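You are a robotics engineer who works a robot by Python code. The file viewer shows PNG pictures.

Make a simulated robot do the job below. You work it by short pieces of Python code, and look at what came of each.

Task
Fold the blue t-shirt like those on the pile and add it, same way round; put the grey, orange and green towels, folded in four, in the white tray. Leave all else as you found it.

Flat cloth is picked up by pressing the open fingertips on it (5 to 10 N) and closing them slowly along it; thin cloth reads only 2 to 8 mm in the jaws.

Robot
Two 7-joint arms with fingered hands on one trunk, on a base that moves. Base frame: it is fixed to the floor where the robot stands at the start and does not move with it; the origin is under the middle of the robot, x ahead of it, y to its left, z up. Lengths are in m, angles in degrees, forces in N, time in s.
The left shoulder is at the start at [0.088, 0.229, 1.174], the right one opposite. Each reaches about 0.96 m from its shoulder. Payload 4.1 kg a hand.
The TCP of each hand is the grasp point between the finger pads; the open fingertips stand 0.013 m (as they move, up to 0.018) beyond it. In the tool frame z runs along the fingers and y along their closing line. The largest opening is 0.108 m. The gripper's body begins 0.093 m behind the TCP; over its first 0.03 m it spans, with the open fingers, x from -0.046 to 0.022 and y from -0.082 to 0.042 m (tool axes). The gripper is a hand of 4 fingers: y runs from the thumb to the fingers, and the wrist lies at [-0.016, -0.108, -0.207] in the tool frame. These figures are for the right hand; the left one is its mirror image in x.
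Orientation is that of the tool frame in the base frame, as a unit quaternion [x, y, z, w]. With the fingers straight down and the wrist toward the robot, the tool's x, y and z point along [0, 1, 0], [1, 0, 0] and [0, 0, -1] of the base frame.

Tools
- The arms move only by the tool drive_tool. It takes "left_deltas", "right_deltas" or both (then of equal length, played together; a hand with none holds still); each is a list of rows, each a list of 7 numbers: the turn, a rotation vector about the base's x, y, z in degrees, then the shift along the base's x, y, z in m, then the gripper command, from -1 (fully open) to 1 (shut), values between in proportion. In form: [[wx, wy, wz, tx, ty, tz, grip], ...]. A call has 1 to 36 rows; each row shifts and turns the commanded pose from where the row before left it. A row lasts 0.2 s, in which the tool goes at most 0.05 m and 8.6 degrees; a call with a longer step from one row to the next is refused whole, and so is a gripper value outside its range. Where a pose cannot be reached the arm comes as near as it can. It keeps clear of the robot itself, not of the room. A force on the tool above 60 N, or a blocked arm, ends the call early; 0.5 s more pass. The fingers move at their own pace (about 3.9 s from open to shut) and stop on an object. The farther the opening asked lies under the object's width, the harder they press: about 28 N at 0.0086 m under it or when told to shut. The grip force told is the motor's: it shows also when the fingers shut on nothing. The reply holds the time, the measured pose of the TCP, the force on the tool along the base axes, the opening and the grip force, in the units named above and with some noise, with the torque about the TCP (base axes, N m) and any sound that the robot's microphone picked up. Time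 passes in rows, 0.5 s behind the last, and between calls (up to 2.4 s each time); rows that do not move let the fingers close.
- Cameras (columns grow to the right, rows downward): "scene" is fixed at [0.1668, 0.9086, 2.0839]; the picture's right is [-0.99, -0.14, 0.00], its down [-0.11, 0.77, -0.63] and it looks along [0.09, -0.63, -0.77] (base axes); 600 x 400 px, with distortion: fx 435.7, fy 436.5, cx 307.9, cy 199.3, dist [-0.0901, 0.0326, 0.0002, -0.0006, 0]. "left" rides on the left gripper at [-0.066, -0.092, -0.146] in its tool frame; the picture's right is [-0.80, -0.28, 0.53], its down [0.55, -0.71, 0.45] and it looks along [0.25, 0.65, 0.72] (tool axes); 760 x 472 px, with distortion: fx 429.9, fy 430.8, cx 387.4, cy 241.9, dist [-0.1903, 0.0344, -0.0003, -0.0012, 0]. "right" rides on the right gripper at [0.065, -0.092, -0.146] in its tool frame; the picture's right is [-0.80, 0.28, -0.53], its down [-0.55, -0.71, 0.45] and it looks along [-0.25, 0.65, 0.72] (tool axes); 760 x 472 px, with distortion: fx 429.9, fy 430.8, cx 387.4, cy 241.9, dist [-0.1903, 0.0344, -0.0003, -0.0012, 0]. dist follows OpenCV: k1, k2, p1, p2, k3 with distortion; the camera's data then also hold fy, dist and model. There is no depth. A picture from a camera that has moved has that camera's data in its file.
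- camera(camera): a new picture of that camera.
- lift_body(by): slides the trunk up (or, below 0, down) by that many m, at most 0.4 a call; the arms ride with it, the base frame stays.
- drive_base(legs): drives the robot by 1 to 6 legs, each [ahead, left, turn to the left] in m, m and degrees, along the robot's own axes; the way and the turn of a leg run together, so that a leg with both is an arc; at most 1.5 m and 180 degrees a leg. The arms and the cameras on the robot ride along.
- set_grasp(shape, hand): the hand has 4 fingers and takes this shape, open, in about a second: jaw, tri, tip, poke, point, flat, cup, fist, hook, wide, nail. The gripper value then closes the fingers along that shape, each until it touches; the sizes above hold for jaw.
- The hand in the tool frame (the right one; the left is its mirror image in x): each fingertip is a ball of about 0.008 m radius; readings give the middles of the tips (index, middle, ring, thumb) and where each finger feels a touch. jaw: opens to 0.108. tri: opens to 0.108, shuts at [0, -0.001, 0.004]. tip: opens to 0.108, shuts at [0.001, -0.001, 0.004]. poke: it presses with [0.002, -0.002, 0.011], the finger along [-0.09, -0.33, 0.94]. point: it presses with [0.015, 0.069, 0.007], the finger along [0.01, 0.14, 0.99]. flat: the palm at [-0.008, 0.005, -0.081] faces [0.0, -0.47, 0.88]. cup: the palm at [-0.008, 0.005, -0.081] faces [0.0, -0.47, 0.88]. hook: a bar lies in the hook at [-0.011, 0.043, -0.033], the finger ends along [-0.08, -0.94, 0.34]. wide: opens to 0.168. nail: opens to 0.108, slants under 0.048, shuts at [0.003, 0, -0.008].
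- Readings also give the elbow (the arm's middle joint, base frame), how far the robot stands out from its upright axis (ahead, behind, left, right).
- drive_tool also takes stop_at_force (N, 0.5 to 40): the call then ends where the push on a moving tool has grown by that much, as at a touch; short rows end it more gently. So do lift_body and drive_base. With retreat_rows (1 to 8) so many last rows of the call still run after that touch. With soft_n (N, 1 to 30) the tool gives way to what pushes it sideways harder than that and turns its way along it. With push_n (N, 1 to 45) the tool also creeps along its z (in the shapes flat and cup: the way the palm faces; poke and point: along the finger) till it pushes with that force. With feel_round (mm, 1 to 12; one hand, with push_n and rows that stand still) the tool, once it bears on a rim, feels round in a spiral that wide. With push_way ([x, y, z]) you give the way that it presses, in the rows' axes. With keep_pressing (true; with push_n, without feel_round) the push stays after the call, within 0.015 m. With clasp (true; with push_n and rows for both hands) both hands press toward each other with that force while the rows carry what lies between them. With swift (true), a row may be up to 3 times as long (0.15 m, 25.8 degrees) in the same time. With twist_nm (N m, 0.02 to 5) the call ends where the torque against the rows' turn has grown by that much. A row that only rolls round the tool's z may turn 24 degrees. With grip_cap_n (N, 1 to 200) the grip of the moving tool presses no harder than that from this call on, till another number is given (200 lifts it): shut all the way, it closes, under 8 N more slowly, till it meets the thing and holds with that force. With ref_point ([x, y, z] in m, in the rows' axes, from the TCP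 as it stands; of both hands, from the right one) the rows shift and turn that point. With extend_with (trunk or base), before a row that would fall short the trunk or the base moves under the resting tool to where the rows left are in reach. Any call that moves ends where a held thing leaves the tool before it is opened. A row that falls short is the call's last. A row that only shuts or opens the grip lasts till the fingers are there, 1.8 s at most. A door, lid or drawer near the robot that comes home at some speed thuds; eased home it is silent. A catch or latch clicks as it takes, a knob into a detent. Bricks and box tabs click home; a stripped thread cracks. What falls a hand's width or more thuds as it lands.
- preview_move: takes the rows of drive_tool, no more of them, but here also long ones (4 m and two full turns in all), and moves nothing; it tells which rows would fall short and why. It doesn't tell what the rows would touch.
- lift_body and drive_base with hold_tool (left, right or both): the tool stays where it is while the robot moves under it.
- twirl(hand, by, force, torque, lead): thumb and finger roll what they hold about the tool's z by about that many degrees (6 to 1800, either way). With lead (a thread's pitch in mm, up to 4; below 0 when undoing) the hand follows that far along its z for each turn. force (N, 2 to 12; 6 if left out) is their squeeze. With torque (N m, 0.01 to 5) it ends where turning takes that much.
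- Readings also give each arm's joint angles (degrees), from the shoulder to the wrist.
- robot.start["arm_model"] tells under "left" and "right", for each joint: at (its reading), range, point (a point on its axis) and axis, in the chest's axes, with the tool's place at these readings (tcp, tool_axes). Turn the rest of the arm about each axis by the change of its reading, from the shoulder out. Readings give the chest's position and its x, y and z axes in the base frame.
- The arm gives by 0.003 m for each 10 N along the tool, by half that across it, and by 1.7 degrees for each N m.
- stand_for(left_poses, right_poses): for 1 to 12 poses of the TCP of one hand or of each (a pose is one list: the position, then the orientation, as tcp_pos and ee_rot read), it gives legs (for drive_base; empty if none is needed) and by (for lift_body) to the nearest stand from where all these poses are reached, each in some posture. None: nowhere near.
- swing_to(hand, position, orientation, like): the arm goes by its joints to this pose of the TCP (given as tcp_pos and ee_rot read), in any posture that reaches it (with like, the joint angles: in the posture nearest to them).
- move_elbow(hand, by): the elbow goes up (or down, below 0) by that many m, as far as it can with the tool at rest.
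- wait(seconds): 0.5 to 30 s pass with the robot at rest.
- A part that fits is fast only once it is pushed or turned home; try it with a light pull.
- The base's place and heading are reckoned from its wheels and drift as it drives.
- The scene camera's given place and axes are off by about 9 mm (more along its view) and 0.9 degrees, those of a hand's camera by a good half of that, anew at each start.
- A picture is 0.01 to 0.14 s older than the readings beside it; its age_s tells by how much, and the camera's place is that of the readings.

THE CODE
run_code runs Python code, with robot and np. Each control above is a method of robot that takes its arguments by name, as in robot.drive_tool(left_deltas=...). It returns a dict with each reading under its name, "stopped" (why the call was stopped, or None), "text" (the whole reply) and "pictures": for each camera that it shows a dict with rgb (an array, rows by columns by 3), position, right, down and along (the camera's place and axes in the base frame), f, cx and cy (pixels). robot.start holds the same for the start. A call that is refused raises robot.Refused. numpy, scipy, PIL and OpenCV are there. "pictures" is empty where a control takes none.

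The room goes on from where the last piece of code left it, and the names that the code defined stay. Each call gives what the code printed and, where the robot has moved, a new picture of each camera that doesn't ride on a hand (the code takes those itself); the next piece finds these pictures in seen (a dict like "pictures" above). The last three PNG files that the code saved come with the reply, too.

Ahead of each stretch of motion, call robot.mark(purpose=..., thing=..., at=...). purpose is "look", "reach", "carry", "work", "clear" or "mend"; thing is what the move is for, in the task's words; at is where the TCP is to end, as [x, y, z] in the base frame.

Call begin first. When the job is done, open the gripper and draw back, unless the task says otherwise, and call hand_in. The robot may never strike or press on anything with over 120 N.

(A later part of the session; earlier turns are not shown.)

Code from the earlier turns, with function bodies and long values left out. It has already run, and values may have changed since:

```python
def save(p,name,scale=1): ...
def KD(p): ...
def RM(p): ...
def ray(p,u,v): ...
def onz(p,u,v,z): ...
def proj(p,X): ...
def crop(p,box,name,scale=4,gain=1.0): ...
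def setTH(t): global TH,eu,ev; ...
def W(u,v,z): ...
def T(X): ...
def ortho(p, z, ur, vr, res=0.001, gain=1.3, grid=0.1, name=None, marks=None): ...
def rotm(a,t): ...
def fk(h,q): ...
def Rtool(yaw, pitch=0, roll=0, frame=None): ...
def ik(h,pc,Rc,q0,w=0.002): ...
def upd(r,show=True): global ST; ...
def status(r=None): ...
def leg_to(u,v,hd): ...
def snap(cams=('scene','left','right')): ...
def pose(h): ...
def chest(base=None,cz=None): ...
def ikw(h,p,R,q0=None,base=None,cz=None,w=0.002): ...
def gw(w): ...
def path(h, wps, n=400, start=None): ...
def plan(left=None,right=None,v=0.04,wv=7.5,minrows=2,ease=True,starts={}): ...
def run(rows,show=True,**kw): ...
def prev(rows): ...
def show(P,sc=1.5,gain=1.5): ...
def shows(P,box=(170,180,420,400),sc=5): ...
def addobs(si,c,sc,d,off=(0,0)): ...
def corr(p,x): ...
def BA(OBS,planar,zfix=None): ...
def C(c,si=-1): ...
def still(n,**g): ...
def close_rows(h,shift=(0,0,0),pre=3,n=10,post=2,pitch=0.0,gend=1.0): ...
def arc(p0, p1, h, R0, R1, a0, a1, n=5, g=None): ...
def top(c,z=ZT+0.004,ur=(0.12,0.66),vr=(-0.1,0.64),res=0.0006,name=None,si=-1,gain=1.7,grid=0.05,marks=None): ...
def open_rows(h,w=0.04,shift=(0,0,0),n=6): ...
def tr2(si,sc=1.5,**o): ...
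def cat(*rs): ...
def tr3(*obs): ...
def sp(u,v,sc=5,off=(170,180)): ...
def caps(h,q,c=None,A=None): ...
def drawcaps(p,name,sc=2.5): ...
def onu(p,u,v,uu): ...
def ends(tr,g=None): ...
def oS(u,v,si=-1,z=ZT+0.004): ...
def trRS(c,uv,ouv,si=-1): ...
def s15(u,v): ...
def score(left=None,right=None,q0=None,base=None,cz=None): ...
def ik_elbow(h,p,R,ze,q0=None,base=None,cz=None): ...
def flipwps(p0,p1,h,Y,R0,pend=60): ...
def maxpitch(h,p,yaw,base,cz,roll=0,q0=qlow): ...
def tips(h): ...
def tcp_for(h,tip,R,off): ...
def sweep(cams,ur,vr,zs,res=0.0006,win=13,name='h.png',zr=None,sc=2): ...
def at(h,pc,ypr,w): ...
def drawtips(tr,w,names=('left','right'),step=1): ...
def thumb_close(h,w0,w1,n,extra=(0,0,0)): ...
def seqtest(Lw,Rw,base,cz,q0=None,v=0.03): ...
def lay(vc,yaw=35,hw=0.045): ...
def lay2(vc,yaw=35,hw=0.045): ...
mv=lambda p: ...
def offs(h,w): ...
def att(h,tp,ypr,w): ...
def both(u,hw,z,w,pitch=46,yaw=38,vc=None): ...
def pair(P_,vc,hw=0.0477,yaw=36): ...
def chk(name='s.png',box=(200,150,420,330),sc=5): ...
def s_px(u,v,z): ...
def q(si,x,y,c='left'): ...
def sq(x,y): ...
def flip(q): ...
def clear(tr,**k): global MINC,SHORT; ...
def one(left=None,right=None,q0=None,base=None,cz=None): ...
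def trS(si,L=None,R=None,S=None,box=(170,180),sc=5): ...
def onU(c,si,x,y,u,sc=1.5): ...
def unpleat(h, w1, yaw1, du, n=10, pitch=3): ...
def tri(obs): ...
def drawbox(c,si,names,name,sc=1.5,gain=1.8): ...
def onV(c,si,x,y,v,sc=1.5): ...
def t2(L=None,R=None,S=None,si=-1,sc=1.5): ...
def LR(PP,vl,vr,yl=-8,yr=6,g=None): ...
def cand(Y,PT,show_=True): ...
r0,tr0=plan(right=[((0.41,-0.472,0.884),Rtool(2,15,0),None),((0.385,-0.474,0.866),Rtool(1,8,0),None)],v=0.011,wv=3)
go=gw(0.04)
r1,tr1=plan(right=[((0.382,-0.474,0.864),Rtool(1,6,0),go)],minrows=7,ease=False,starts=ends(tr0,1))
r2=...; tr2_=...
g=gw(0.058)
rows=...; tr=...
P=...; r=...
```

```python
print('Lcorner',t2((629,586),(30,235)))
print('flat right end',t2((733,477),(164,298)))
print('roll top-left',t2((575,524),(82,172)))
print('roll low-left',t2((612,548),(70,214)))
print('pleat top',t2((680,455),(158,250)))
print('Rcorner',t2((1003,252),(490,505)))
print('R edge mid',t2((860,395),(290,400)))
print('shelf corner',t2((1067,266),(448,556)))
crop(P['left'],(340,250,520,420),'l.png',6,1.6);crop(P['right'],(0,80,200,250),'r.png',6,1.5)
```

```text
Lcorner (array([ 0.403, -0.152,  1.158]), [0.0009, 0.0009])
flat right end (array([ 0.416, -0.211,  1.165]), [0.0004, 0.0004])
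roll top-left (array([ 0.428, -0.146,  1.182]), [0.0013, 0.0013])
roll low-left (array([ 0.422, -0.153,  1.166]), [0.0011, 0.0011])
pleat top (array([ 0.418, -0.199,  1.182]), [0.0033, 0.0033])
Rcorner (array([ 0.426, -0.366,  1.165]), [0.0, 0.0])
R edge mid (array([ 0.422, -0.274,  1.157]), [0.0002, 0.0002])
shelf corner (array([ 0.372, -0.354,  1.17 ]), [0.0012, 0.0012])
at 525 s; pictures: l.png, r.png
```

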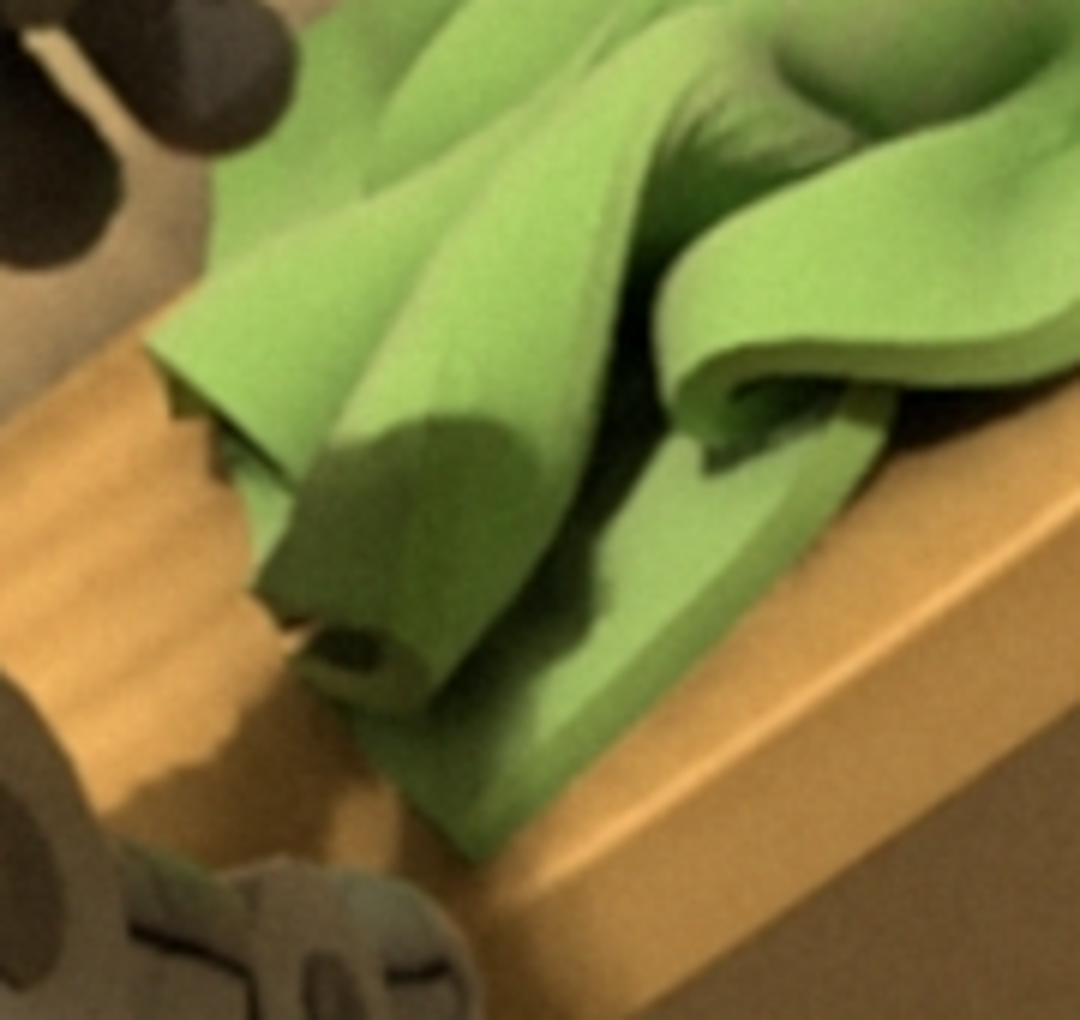

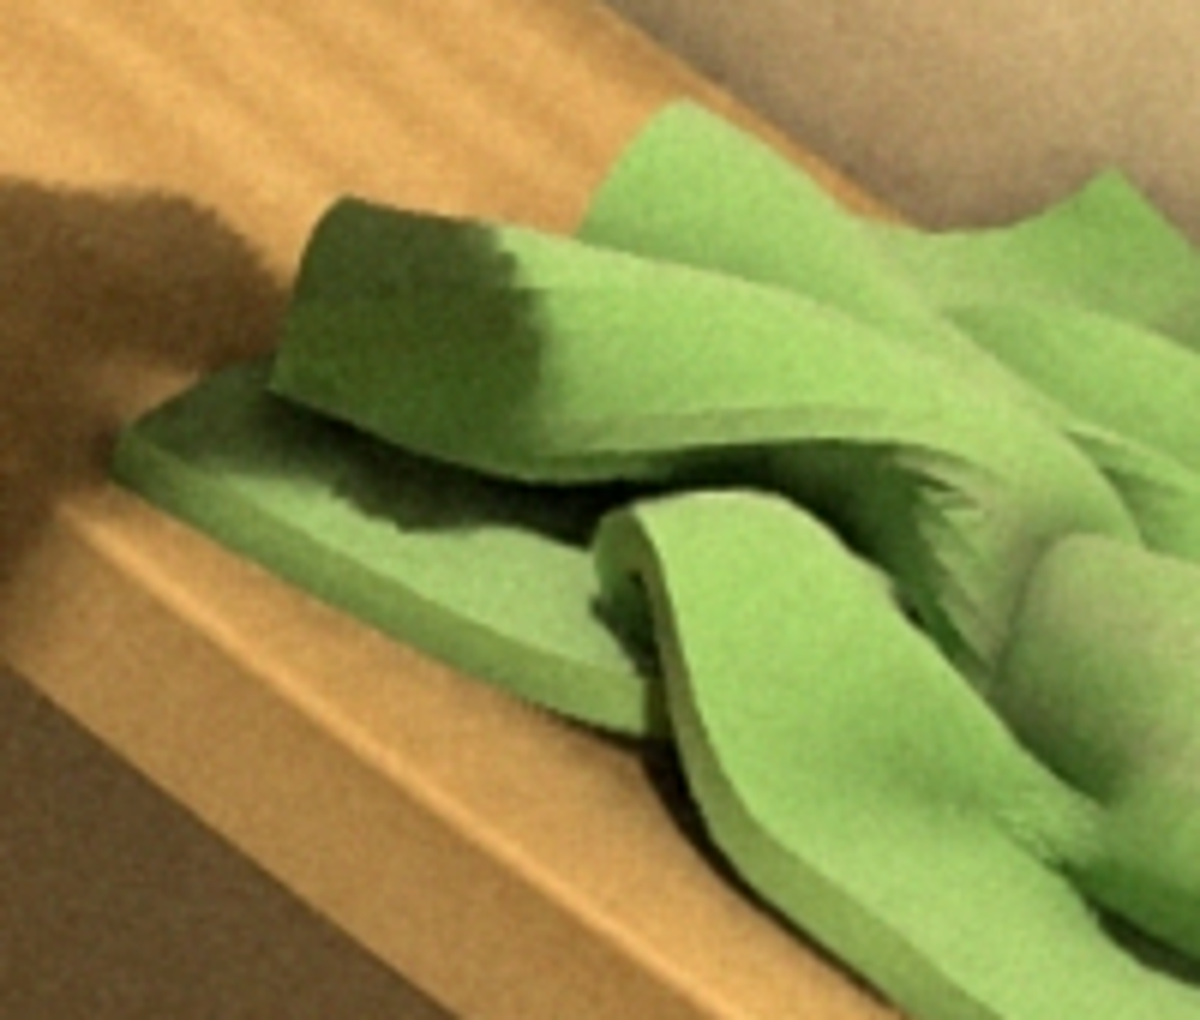

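```python
print('shelf edge',[T(onz(C('left',-1),x/1.5,y/1.5,1.157)).round(3) for x,y in((640,600),(800,475),(1000,320))],[T(onz(C('right',-1),x/1.5,y/1.5,1.157)).round(3) for x,y in((20,250),(250,420),(440,548))])
wl,wr=0.06,0.092;PT=40;ok=False
for YL,YR in((-5,10),(-8,8),(-11,6)):
    pl0=at('left',(0.412,-0.176,1.20),(YL,PT,0),wl)[0];pl1=at('left',(0.419,-0.176,1.178),(YL,PT,0),wl)[0];pl,tl=at('left',(0.431,-0.176,1.1765),(YL,PT,0),wl)
    pr0=at('right',(0.43,-0.345,1.225),(YR,PT,0),wr)[0];pr1=at('right',(0.448,-0.336,1.195),(YR,PT,0),wr)[0];pr,trr=at('right',(0.455,-0.335,1.179),(YR,PT,0),wr)
    RL,RR=Rtool(YL,PT,0),Rtool(YR,PT,0)
    rows,tr=plan(left=[(pl0,RL,gw(wl)),(pl1,RL,gw(wl)),(pl,RL,gw(wl))],right=[(pr0,RR,gw(wr)),(pr1,RR,gw(wr)),(pr,RR,gw(wr))],v=0.011,wv=3)
    r1,tr1=plan(left=[(pl+[-0.04,0,-0.007],None,None)],right=[(pr+[-0.063,0,-0.009],None,None)],starts={'left':(W(*pl),RL,gw(wl)),'right':(W(*pr),RR,gw(wr))},v=0.02)
    clear(tr);r=prev(cat(rows,r1))
    if 'every row' in r['text']: ok=True;break
print(YL,YR,tl.round(3),trr.round(3))
if ok and MINC>0.005:
    robot.mark(purpose='reach',thing='green towel',at=list(W(*pr)))
    r=run(rows);P=snap();show(P,1.5,1.3);print(np.round(tips('left'),3),np.round(tips('right'),3))
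```

```text
shelf edge [array([ 0.394, -0.154,  1.157]), array([ 0.4  , -0.232,  1.157]), array([ 0.398, -0.334,  1.157])] [array([ 0.391, -0.159,  1.157]), array([ 0.393, -0.27 ,  1.157]), array([ 0.392, -0.354,  1.157])]
n 13 short {} {('left', 'shelf'): ((0.011), 'fing', 12), ('left', 'brk2'): ((0.045), 'fing', 12), ('left', 'towels'): ((0.052), 'palm', 12), ('right', 'shelf'): ((0.003), 'fing', 12), ('right', 'towels'): ((0.036), 'palm', 12), 'arms': ((0.038), 'cam', 'cam', 12)} {'left': array([  89.,   26.,  -62.,   99., -163.,   88., -101.]), 'right': array([  51.,   75.,  -33.,  110., -140.,   44., -129.])}
17 rows; every row is in reach
left fingertips at the last pose, as now bent (base frame): [[0.427, -0.058, 1.17], [0.423, -0.041, 1.17], [0.417, -0.024, 1.173], [0.369, -0.059, 1.123]]
right fingertips at the last pose, as now bent (base frame): [[0.458, -0.199, 1.159], [0.466, -0.215, 1.159], [0.473, -0.232, 1.163], [0.414, -0.237, 1.113]]
-5 10 [[ 0.43  -0.185  1.176]
 [ 0.432 -0.167  1.176]
 [ 0.431 -0.149  1.18 ]
 [ 0.373 -0.168  1.129]] [[ 0.453 -0.326  1.179]
 [ 0.457 -0.344  1.179]
 [ 0.457 -0.362  1.182]
 [ 0.374 -0.354  1.111]]
at 525 s; pictures: scene
```

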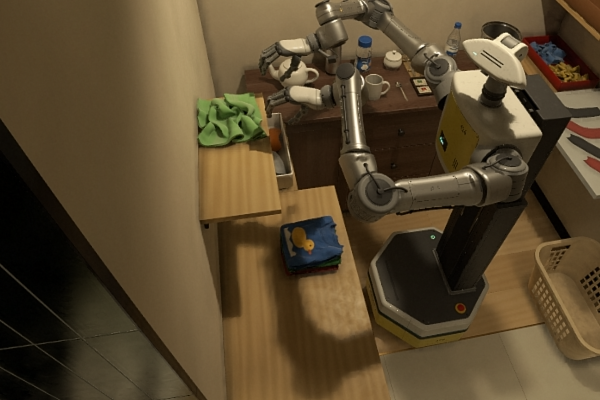

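```python
robot.mark(purpose='reach',thing='green towel',at=list(W(*pr)))
r=run(rows);P=snap();show(P,1.5,1.3);print(np.round(tips('left'),3),np.round(tips('right'),3))
```

```text
t=527.5 stopped=None
 L uvz=[ 0.3991 -0.1733  1.1559] w=0.0603 gf=0.0 F=[-3.6 -0.4 -1. ] q=[  98   28  -73   98 -157   86  -91] elb=[0.17 0.19 1.31]
 R uvz=[ 0.412  -0.3428  1.1474] w=0.0936 gf=0.1 F=[0.9 0.5 0.9] q=[  50   76  -33  111 -141   44 -129] elb=[-0.03 -0.63  1.2 ]
 base uv=[-0.301 -0.054] hd=17.5 chest z=1.211
snap 138
[[ 0.43  -0.183  1.177]
 [ 0.431 -0.167  1.177]
 [ 0.431 -0.147  1.18 ]
 [ 0.372 -0.167  1.129]] [[ 0.455 -0.327  1.179]
 [ 0.457 -0.344  1.178]
 [ 0.457 -0.363  1.182]
 [ 0.375 -0.356  1.111]]
at 528 s; pictures: scene, l.png, r.png
```

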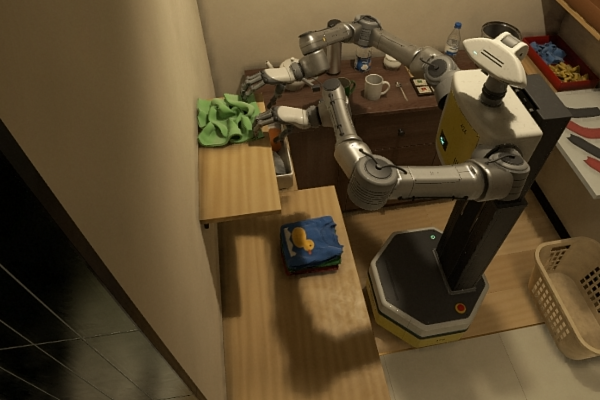

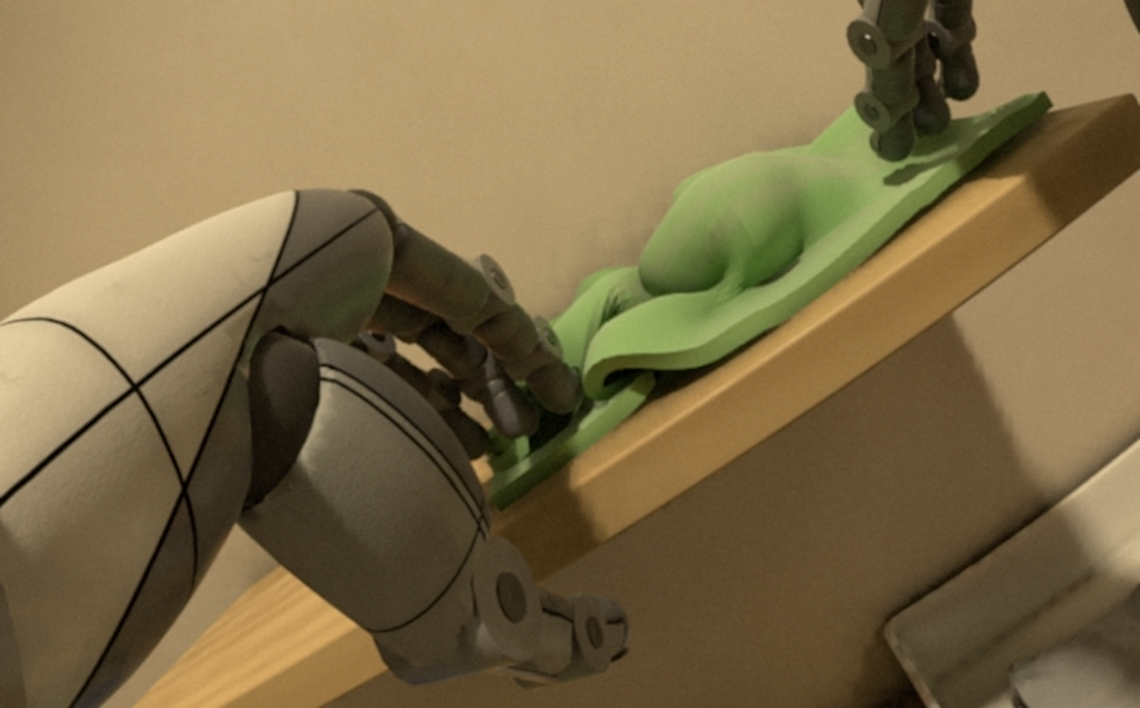

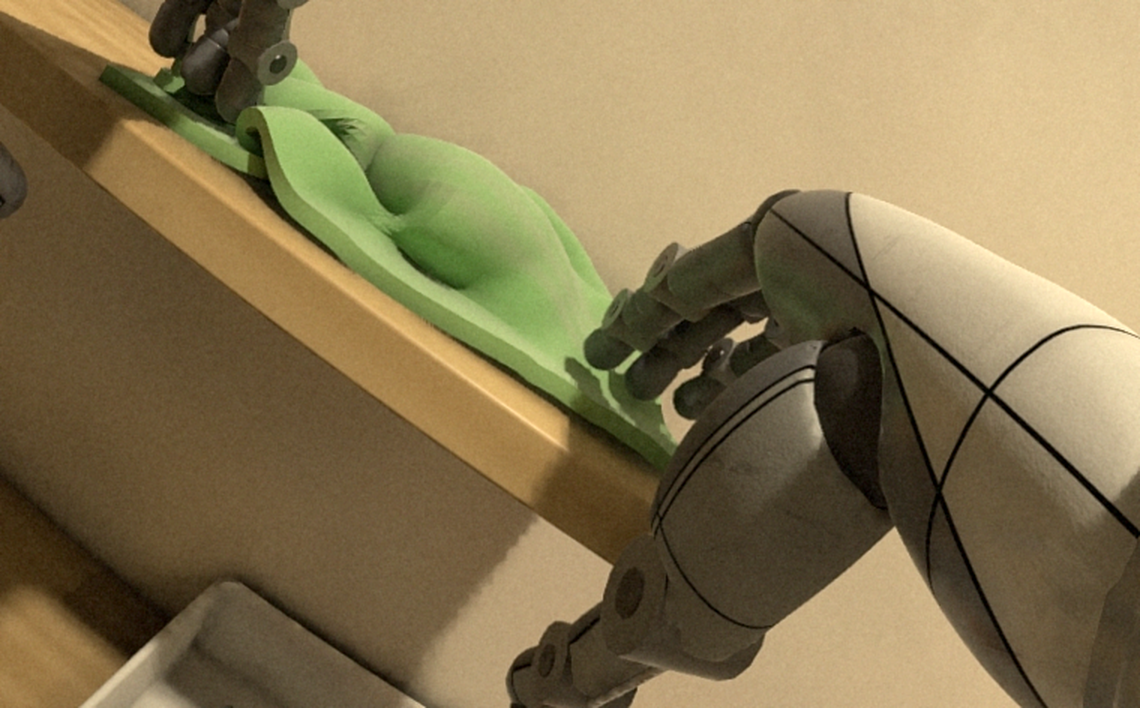

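```python
crop(P['left'],(300,220,460,360),'l.png',7,1.9);crop(P['right'],(50,0,220,140),'r.png',7,1.7)
print('Lcorner',t2((497,505),(103,78)),'lobe',t2((500,462),(160,76)))
```

```text
Lcorner (array([ 0.415, -0.147,  1.159]), [0.0016, 0.0016]) lobe (array([ 0.438, -0.148,  1.166]), [0.0012, 0.0012])
at 528 s; pictures: l.png, r.png
```

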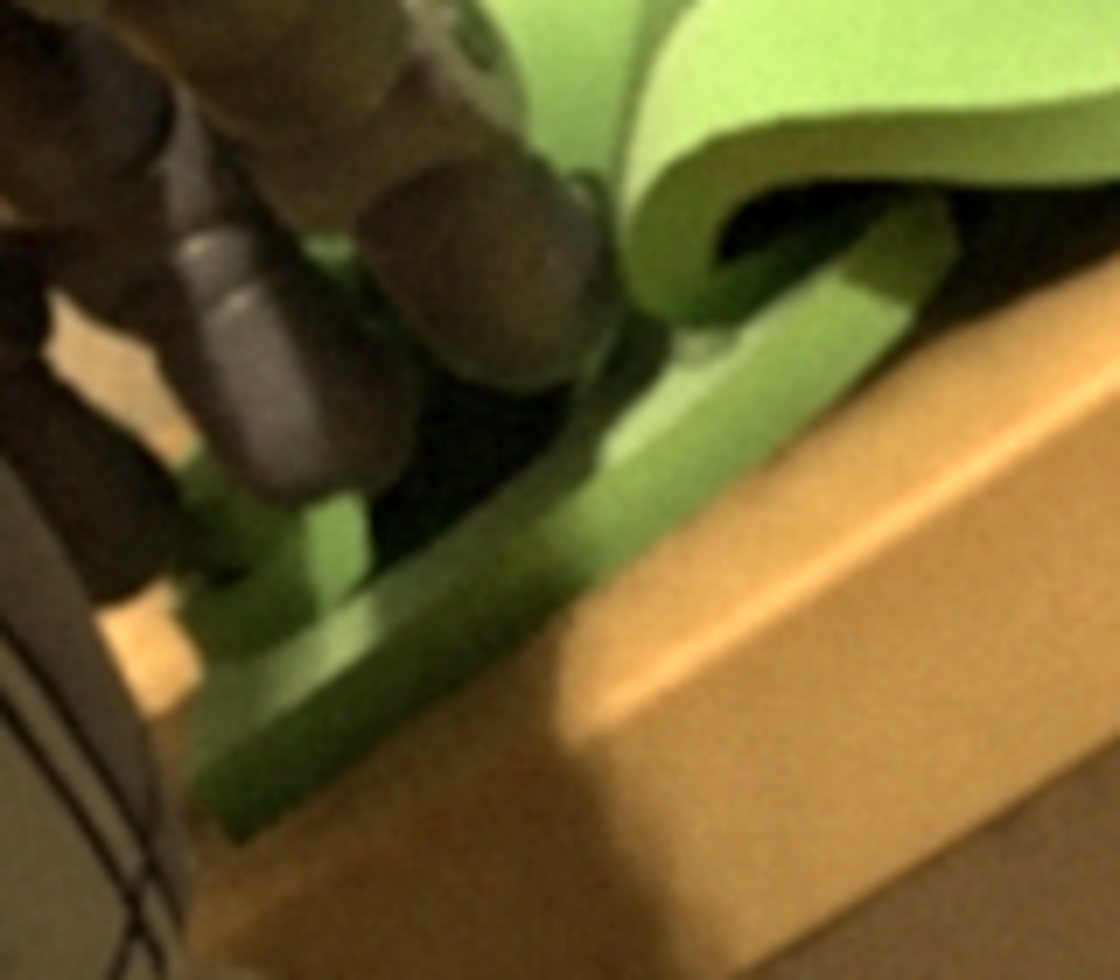

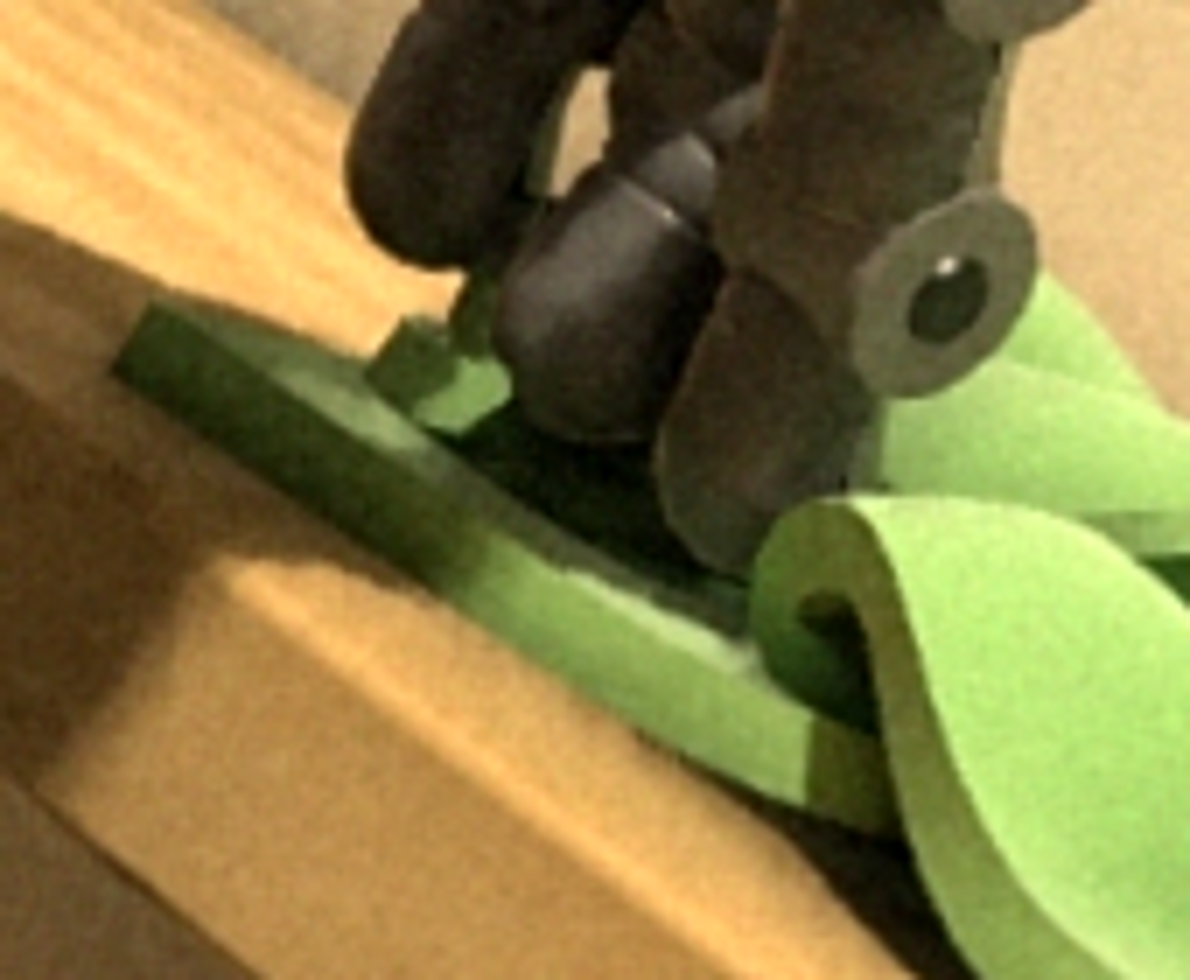

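```python
pl=T(pose('left')[0]);pr=T(pose('right')[0]);tl,trr=np.array(tips('left')),np.array(tips('right'))
pl1=pl+[0,0,1.1682-tl[:2,2].mean()];pr1=pr+[0,0,1.1682-trr[:2,2].mean()]
r0,tr0=plan(left=[(pl1,RL,None)],right=[(pr1,RR,None)],v=0.004,ease=False)
r1,tr1=plan(left=[(pl1+[0.396-tl[:2,0].mean(),0.006,0],RL,None)],right=[(pr1+[0.394-trr[:2,0].mean(),-0.003,0],RR,None)],v=0.009,starts=ends(tr0))
rows=cat(r0,r1);r=prev(rows)
if 'every row' in r['text']:
    r=run(rows);P=snap();show(P,1.5,1.3);print(np.round(tips('left'),3),np.round(tips('right'),3))
```

```text
12 rows; every row is in reach
left fingertips at the last pose, as now bent (base frame): [[0.43, -0.051, 1.169], [0.427, -0.034, 1.169], [0.421, -0.016, 1.173], [0.371, -0.052, 1.121]]
right fingertips at the last pose, as now bent (base frame): [[0.472, -0.195, 1.17], [0.48, -0.211, 1.169], [0.487, -0.229, 1.173], [0.406, -0.247, 1.101]]
t=530.4 stopped=None
 L uvz=[ 0.3658 -0.167   1.1515] w=0.0614 gf=0.0 F=[ 1.1 -0.8  7.1] q=[ 101   28  -77  104 -155   90  -85] elb=[0.16 0.19 1.32]
 R uvz=[ 0.3501 -0.3446  1.1392] w=0.0925 gf=0.1 F=[2.6 0.5 5.9] q=[  43   82  -27  123 -144   46 -120] elb=[-0.08 -0.65  1.21]
 base uv=[-0.301 -0.054] hd=17.5 chest z=1.209
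snap 139
[[ 0.396 -0.178  1.173]
 [ 0.399 -0.159  1.173]
 [ 0.397 -0.141  1.176]
 [ 0.339 -0.161  1.124]] [[ 0.391 -0.328  1.17 ]
 [ 0.394 -0.347  1.171]
 [ 0.395 -0.364  1.175]
 [ 0.313 -0.357  1.103]]
at 530 s; pictures: scene, l.png, r.png
```

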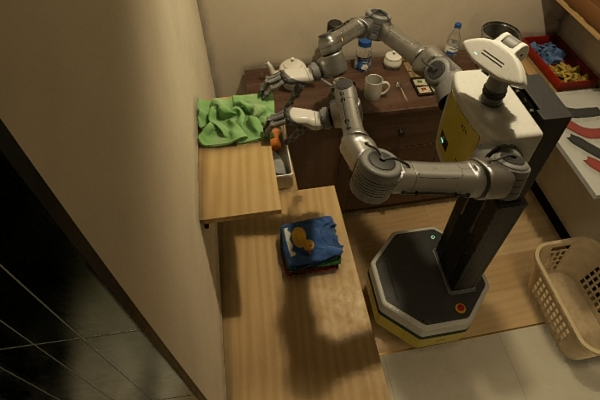

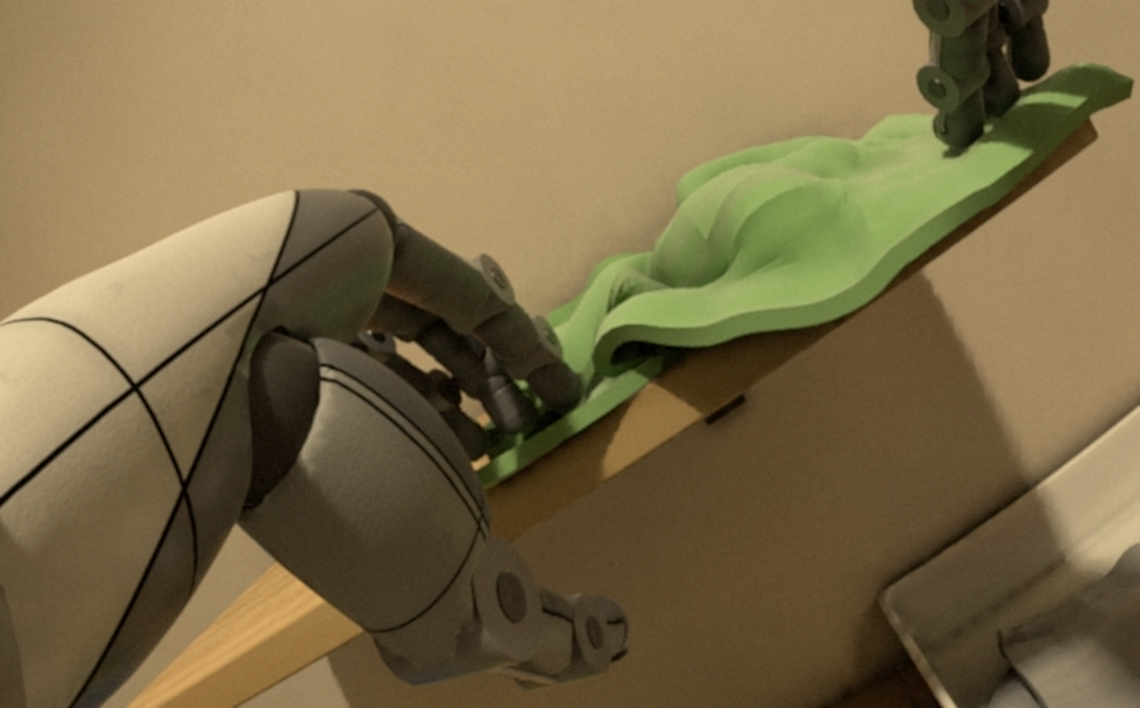

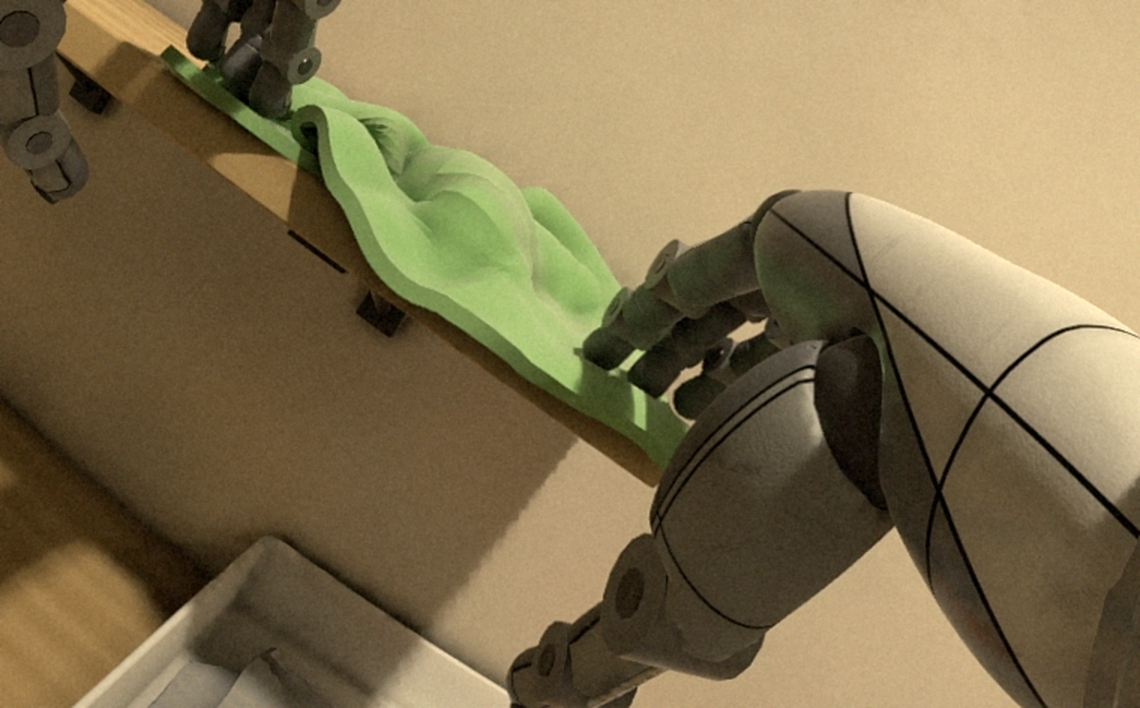

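```python
crop(P['left'],(300,200,460,340),'l.png',7,1.9);crop(P['right'],(90,0,260,140),'r.png',7,1.7)
top('scene',z=1.168,ur=(0.3,0.66),vr=(-0.48,-0.06),res=0.0004,gain=1.3)
print('Lcorner',t2((478,483),(166,52)),t2((660,365),(318,168)))
print([l for l in r['text'].split('\n') if 'touch' in l])
```

```text
Lcorner (array([ 0.384, -0.139,  1.164]), [0.0005, 0.0005]) (array([ 0.402, -0.206,  1.16 ]), [0.0, 0.0])
[]
at 530 s; pictures: l.png, r.png, top_scene.png
```

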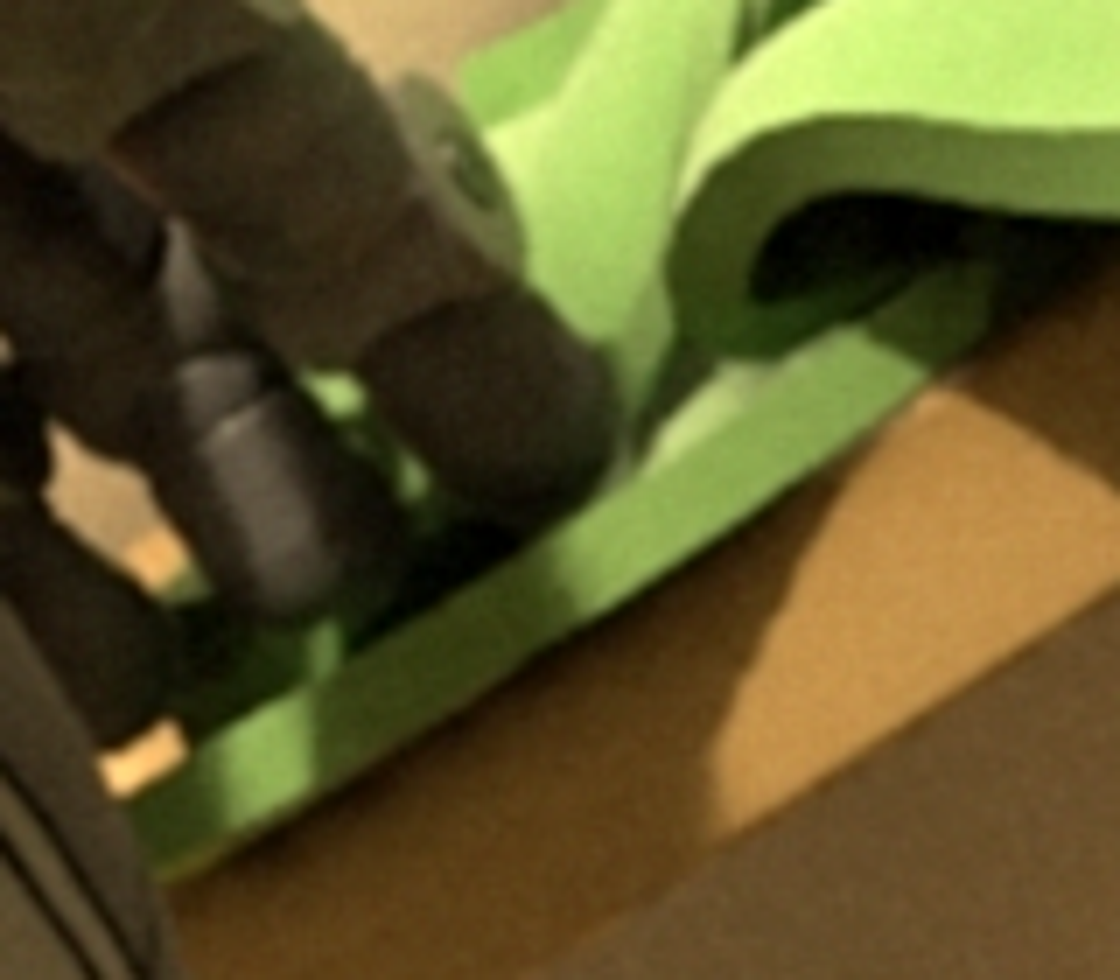

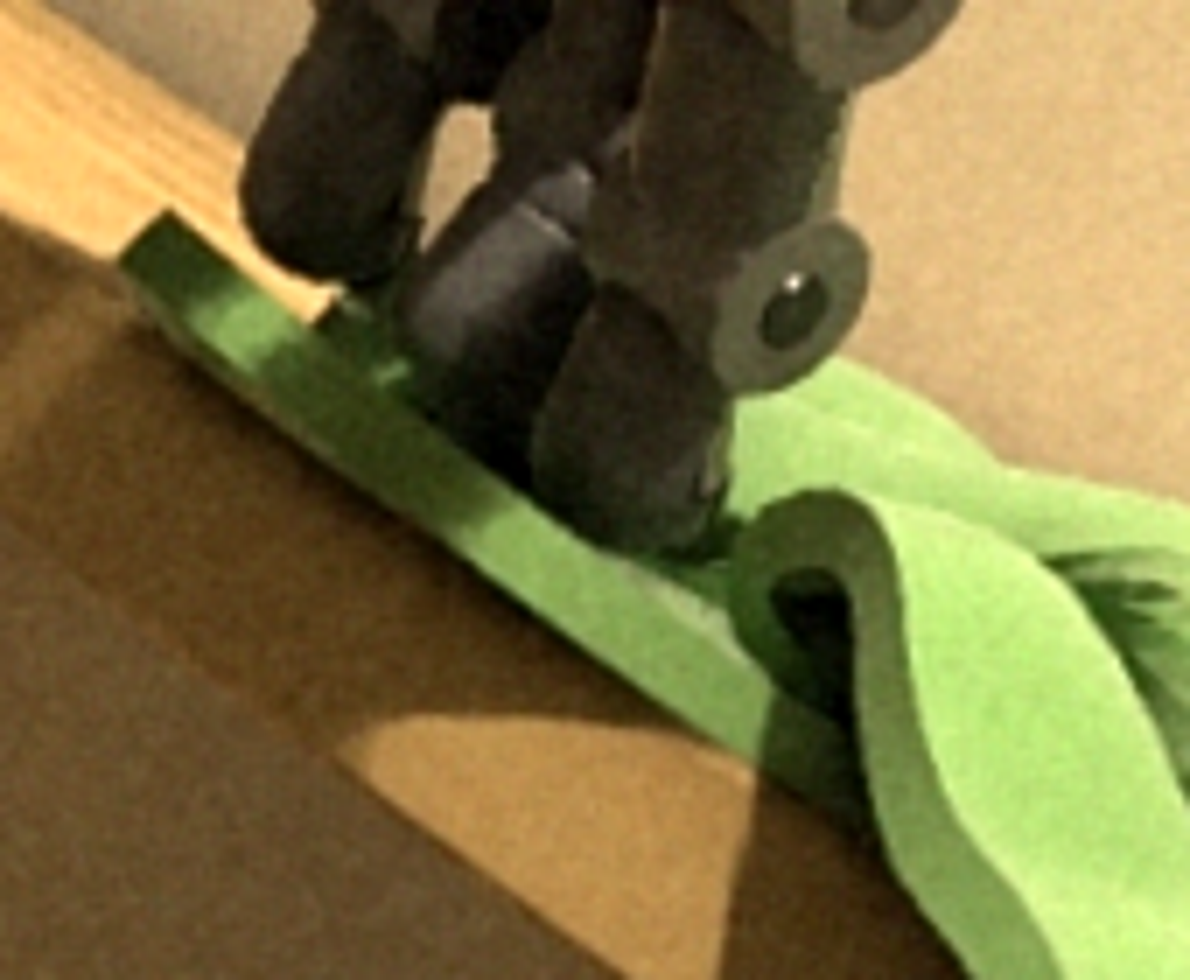

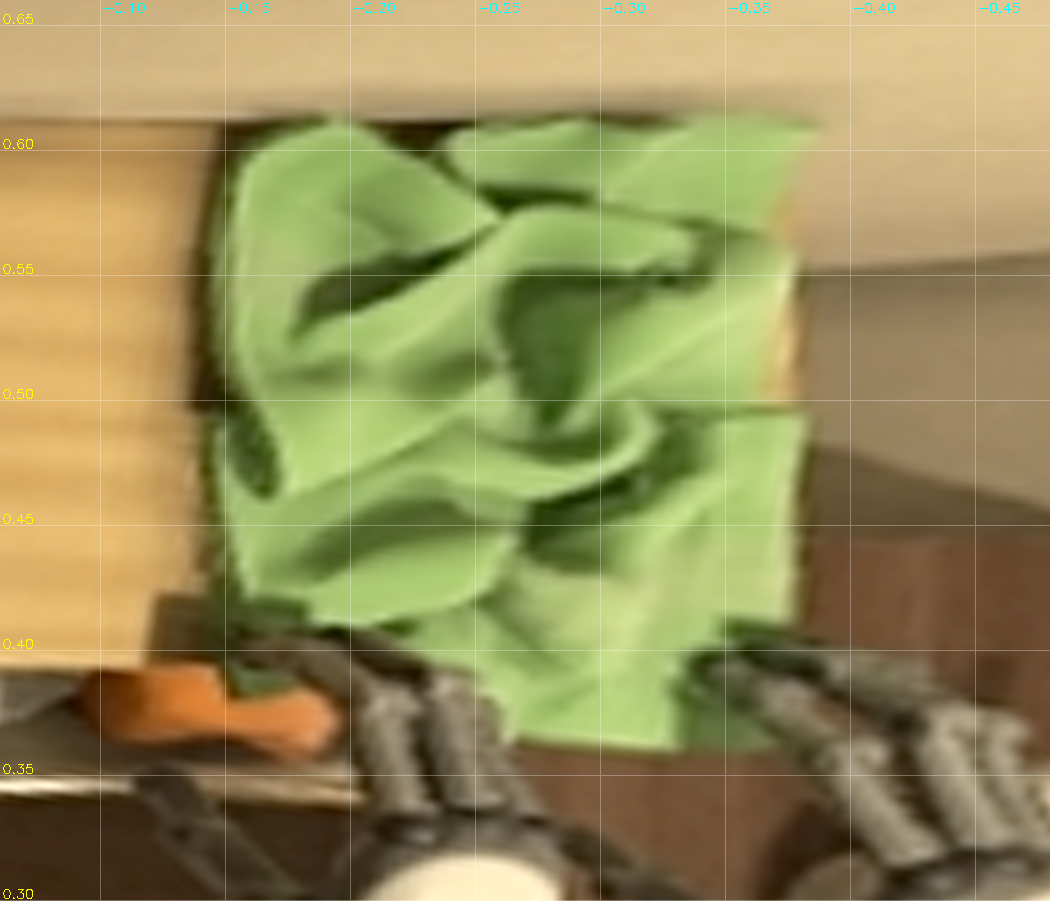

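```python
P=snap()
status()
print(tips('left'),tips('right'))
show(P,1.5)
import inspect
```

```text
snap 140
t=530.4 stopped=None
 L uvz=[ 0.3658 -0.167   1.1515] w=0.0614 gf=0.0 F=[ 1.1 -0.8  7.1] q=[ 101   28  -77  104 -155   90  -85] elb=[0.16 0.19 1.32]
 R uvz=[ 0.3501 -0.3446  1.1392] w=0.0925 gf=0.1 F=[2.6 0.5 5.9] q=[  43   82  -27  123 -144   46 -120] elb=[-0.08 -0.65  1.21]
 base uv=[-0.301 -0.054] hd=17.5 chest z=1.209
[array([ 0.3963, -0.178 ,  1.1732]), array([ 0.399 , -0.1593,  1.1734]), array([ 0.3968, -0.1407,  1.1757]), array([ 0.3393, -0.1605,  1.1244])] [array([ 0.3905, -0.3283,  1.1699]), array([ 0.3945, -0.3473,  1.1712]), array([ 0.3951, -0.3643,  1.1746]), array([ 0.3132, -0.3573,  1.1026])]
at 530 s; pictures: l.png, r.png
```

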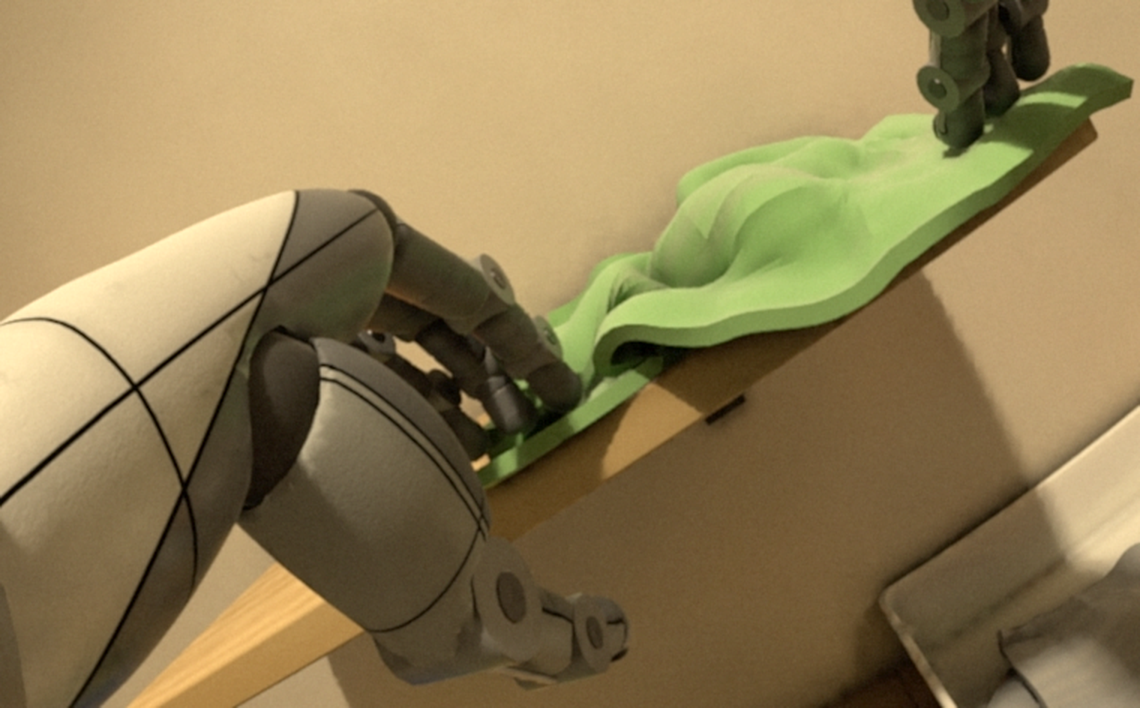

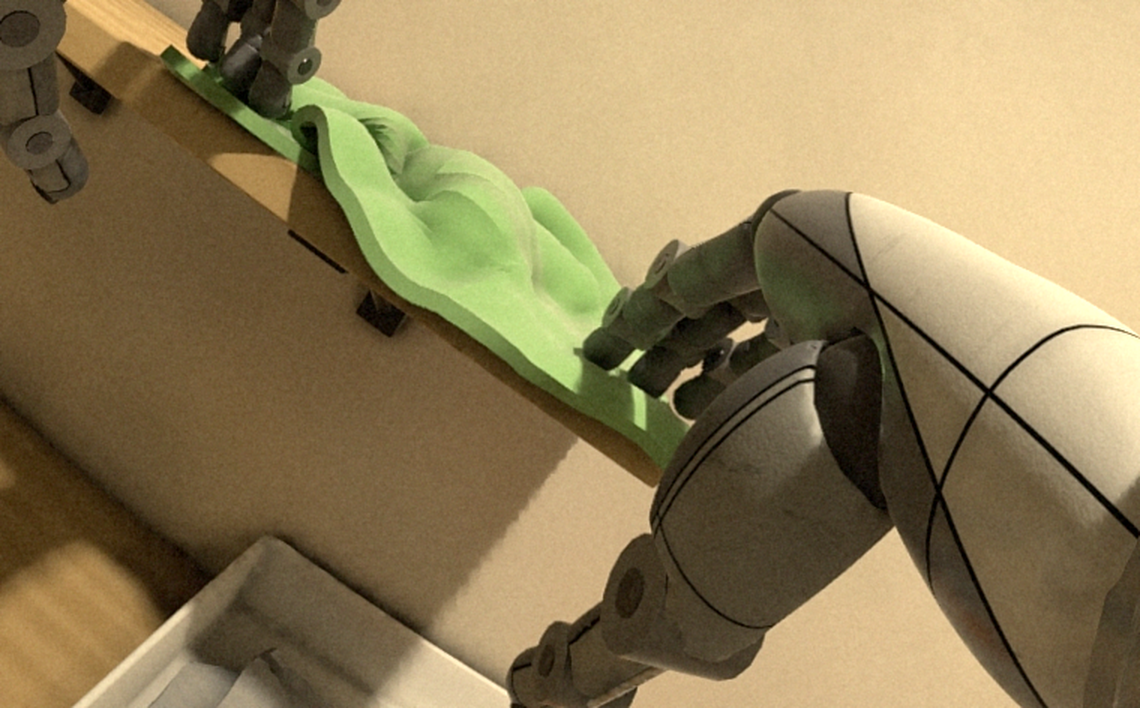

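```python
crop(P['right'],(80,0,300,140),'a.png',5,1.8)
crop(P['left'],(290,150,510,350),'b.png',5,1.8)
print(P.keys())
if 'scene' in P: shows(P,(230,90,430,260),5)
```

```text
dict_keys(['scene', 'left', 'right'])
at 530 s; pictures: a.png, b.png, s.png
```

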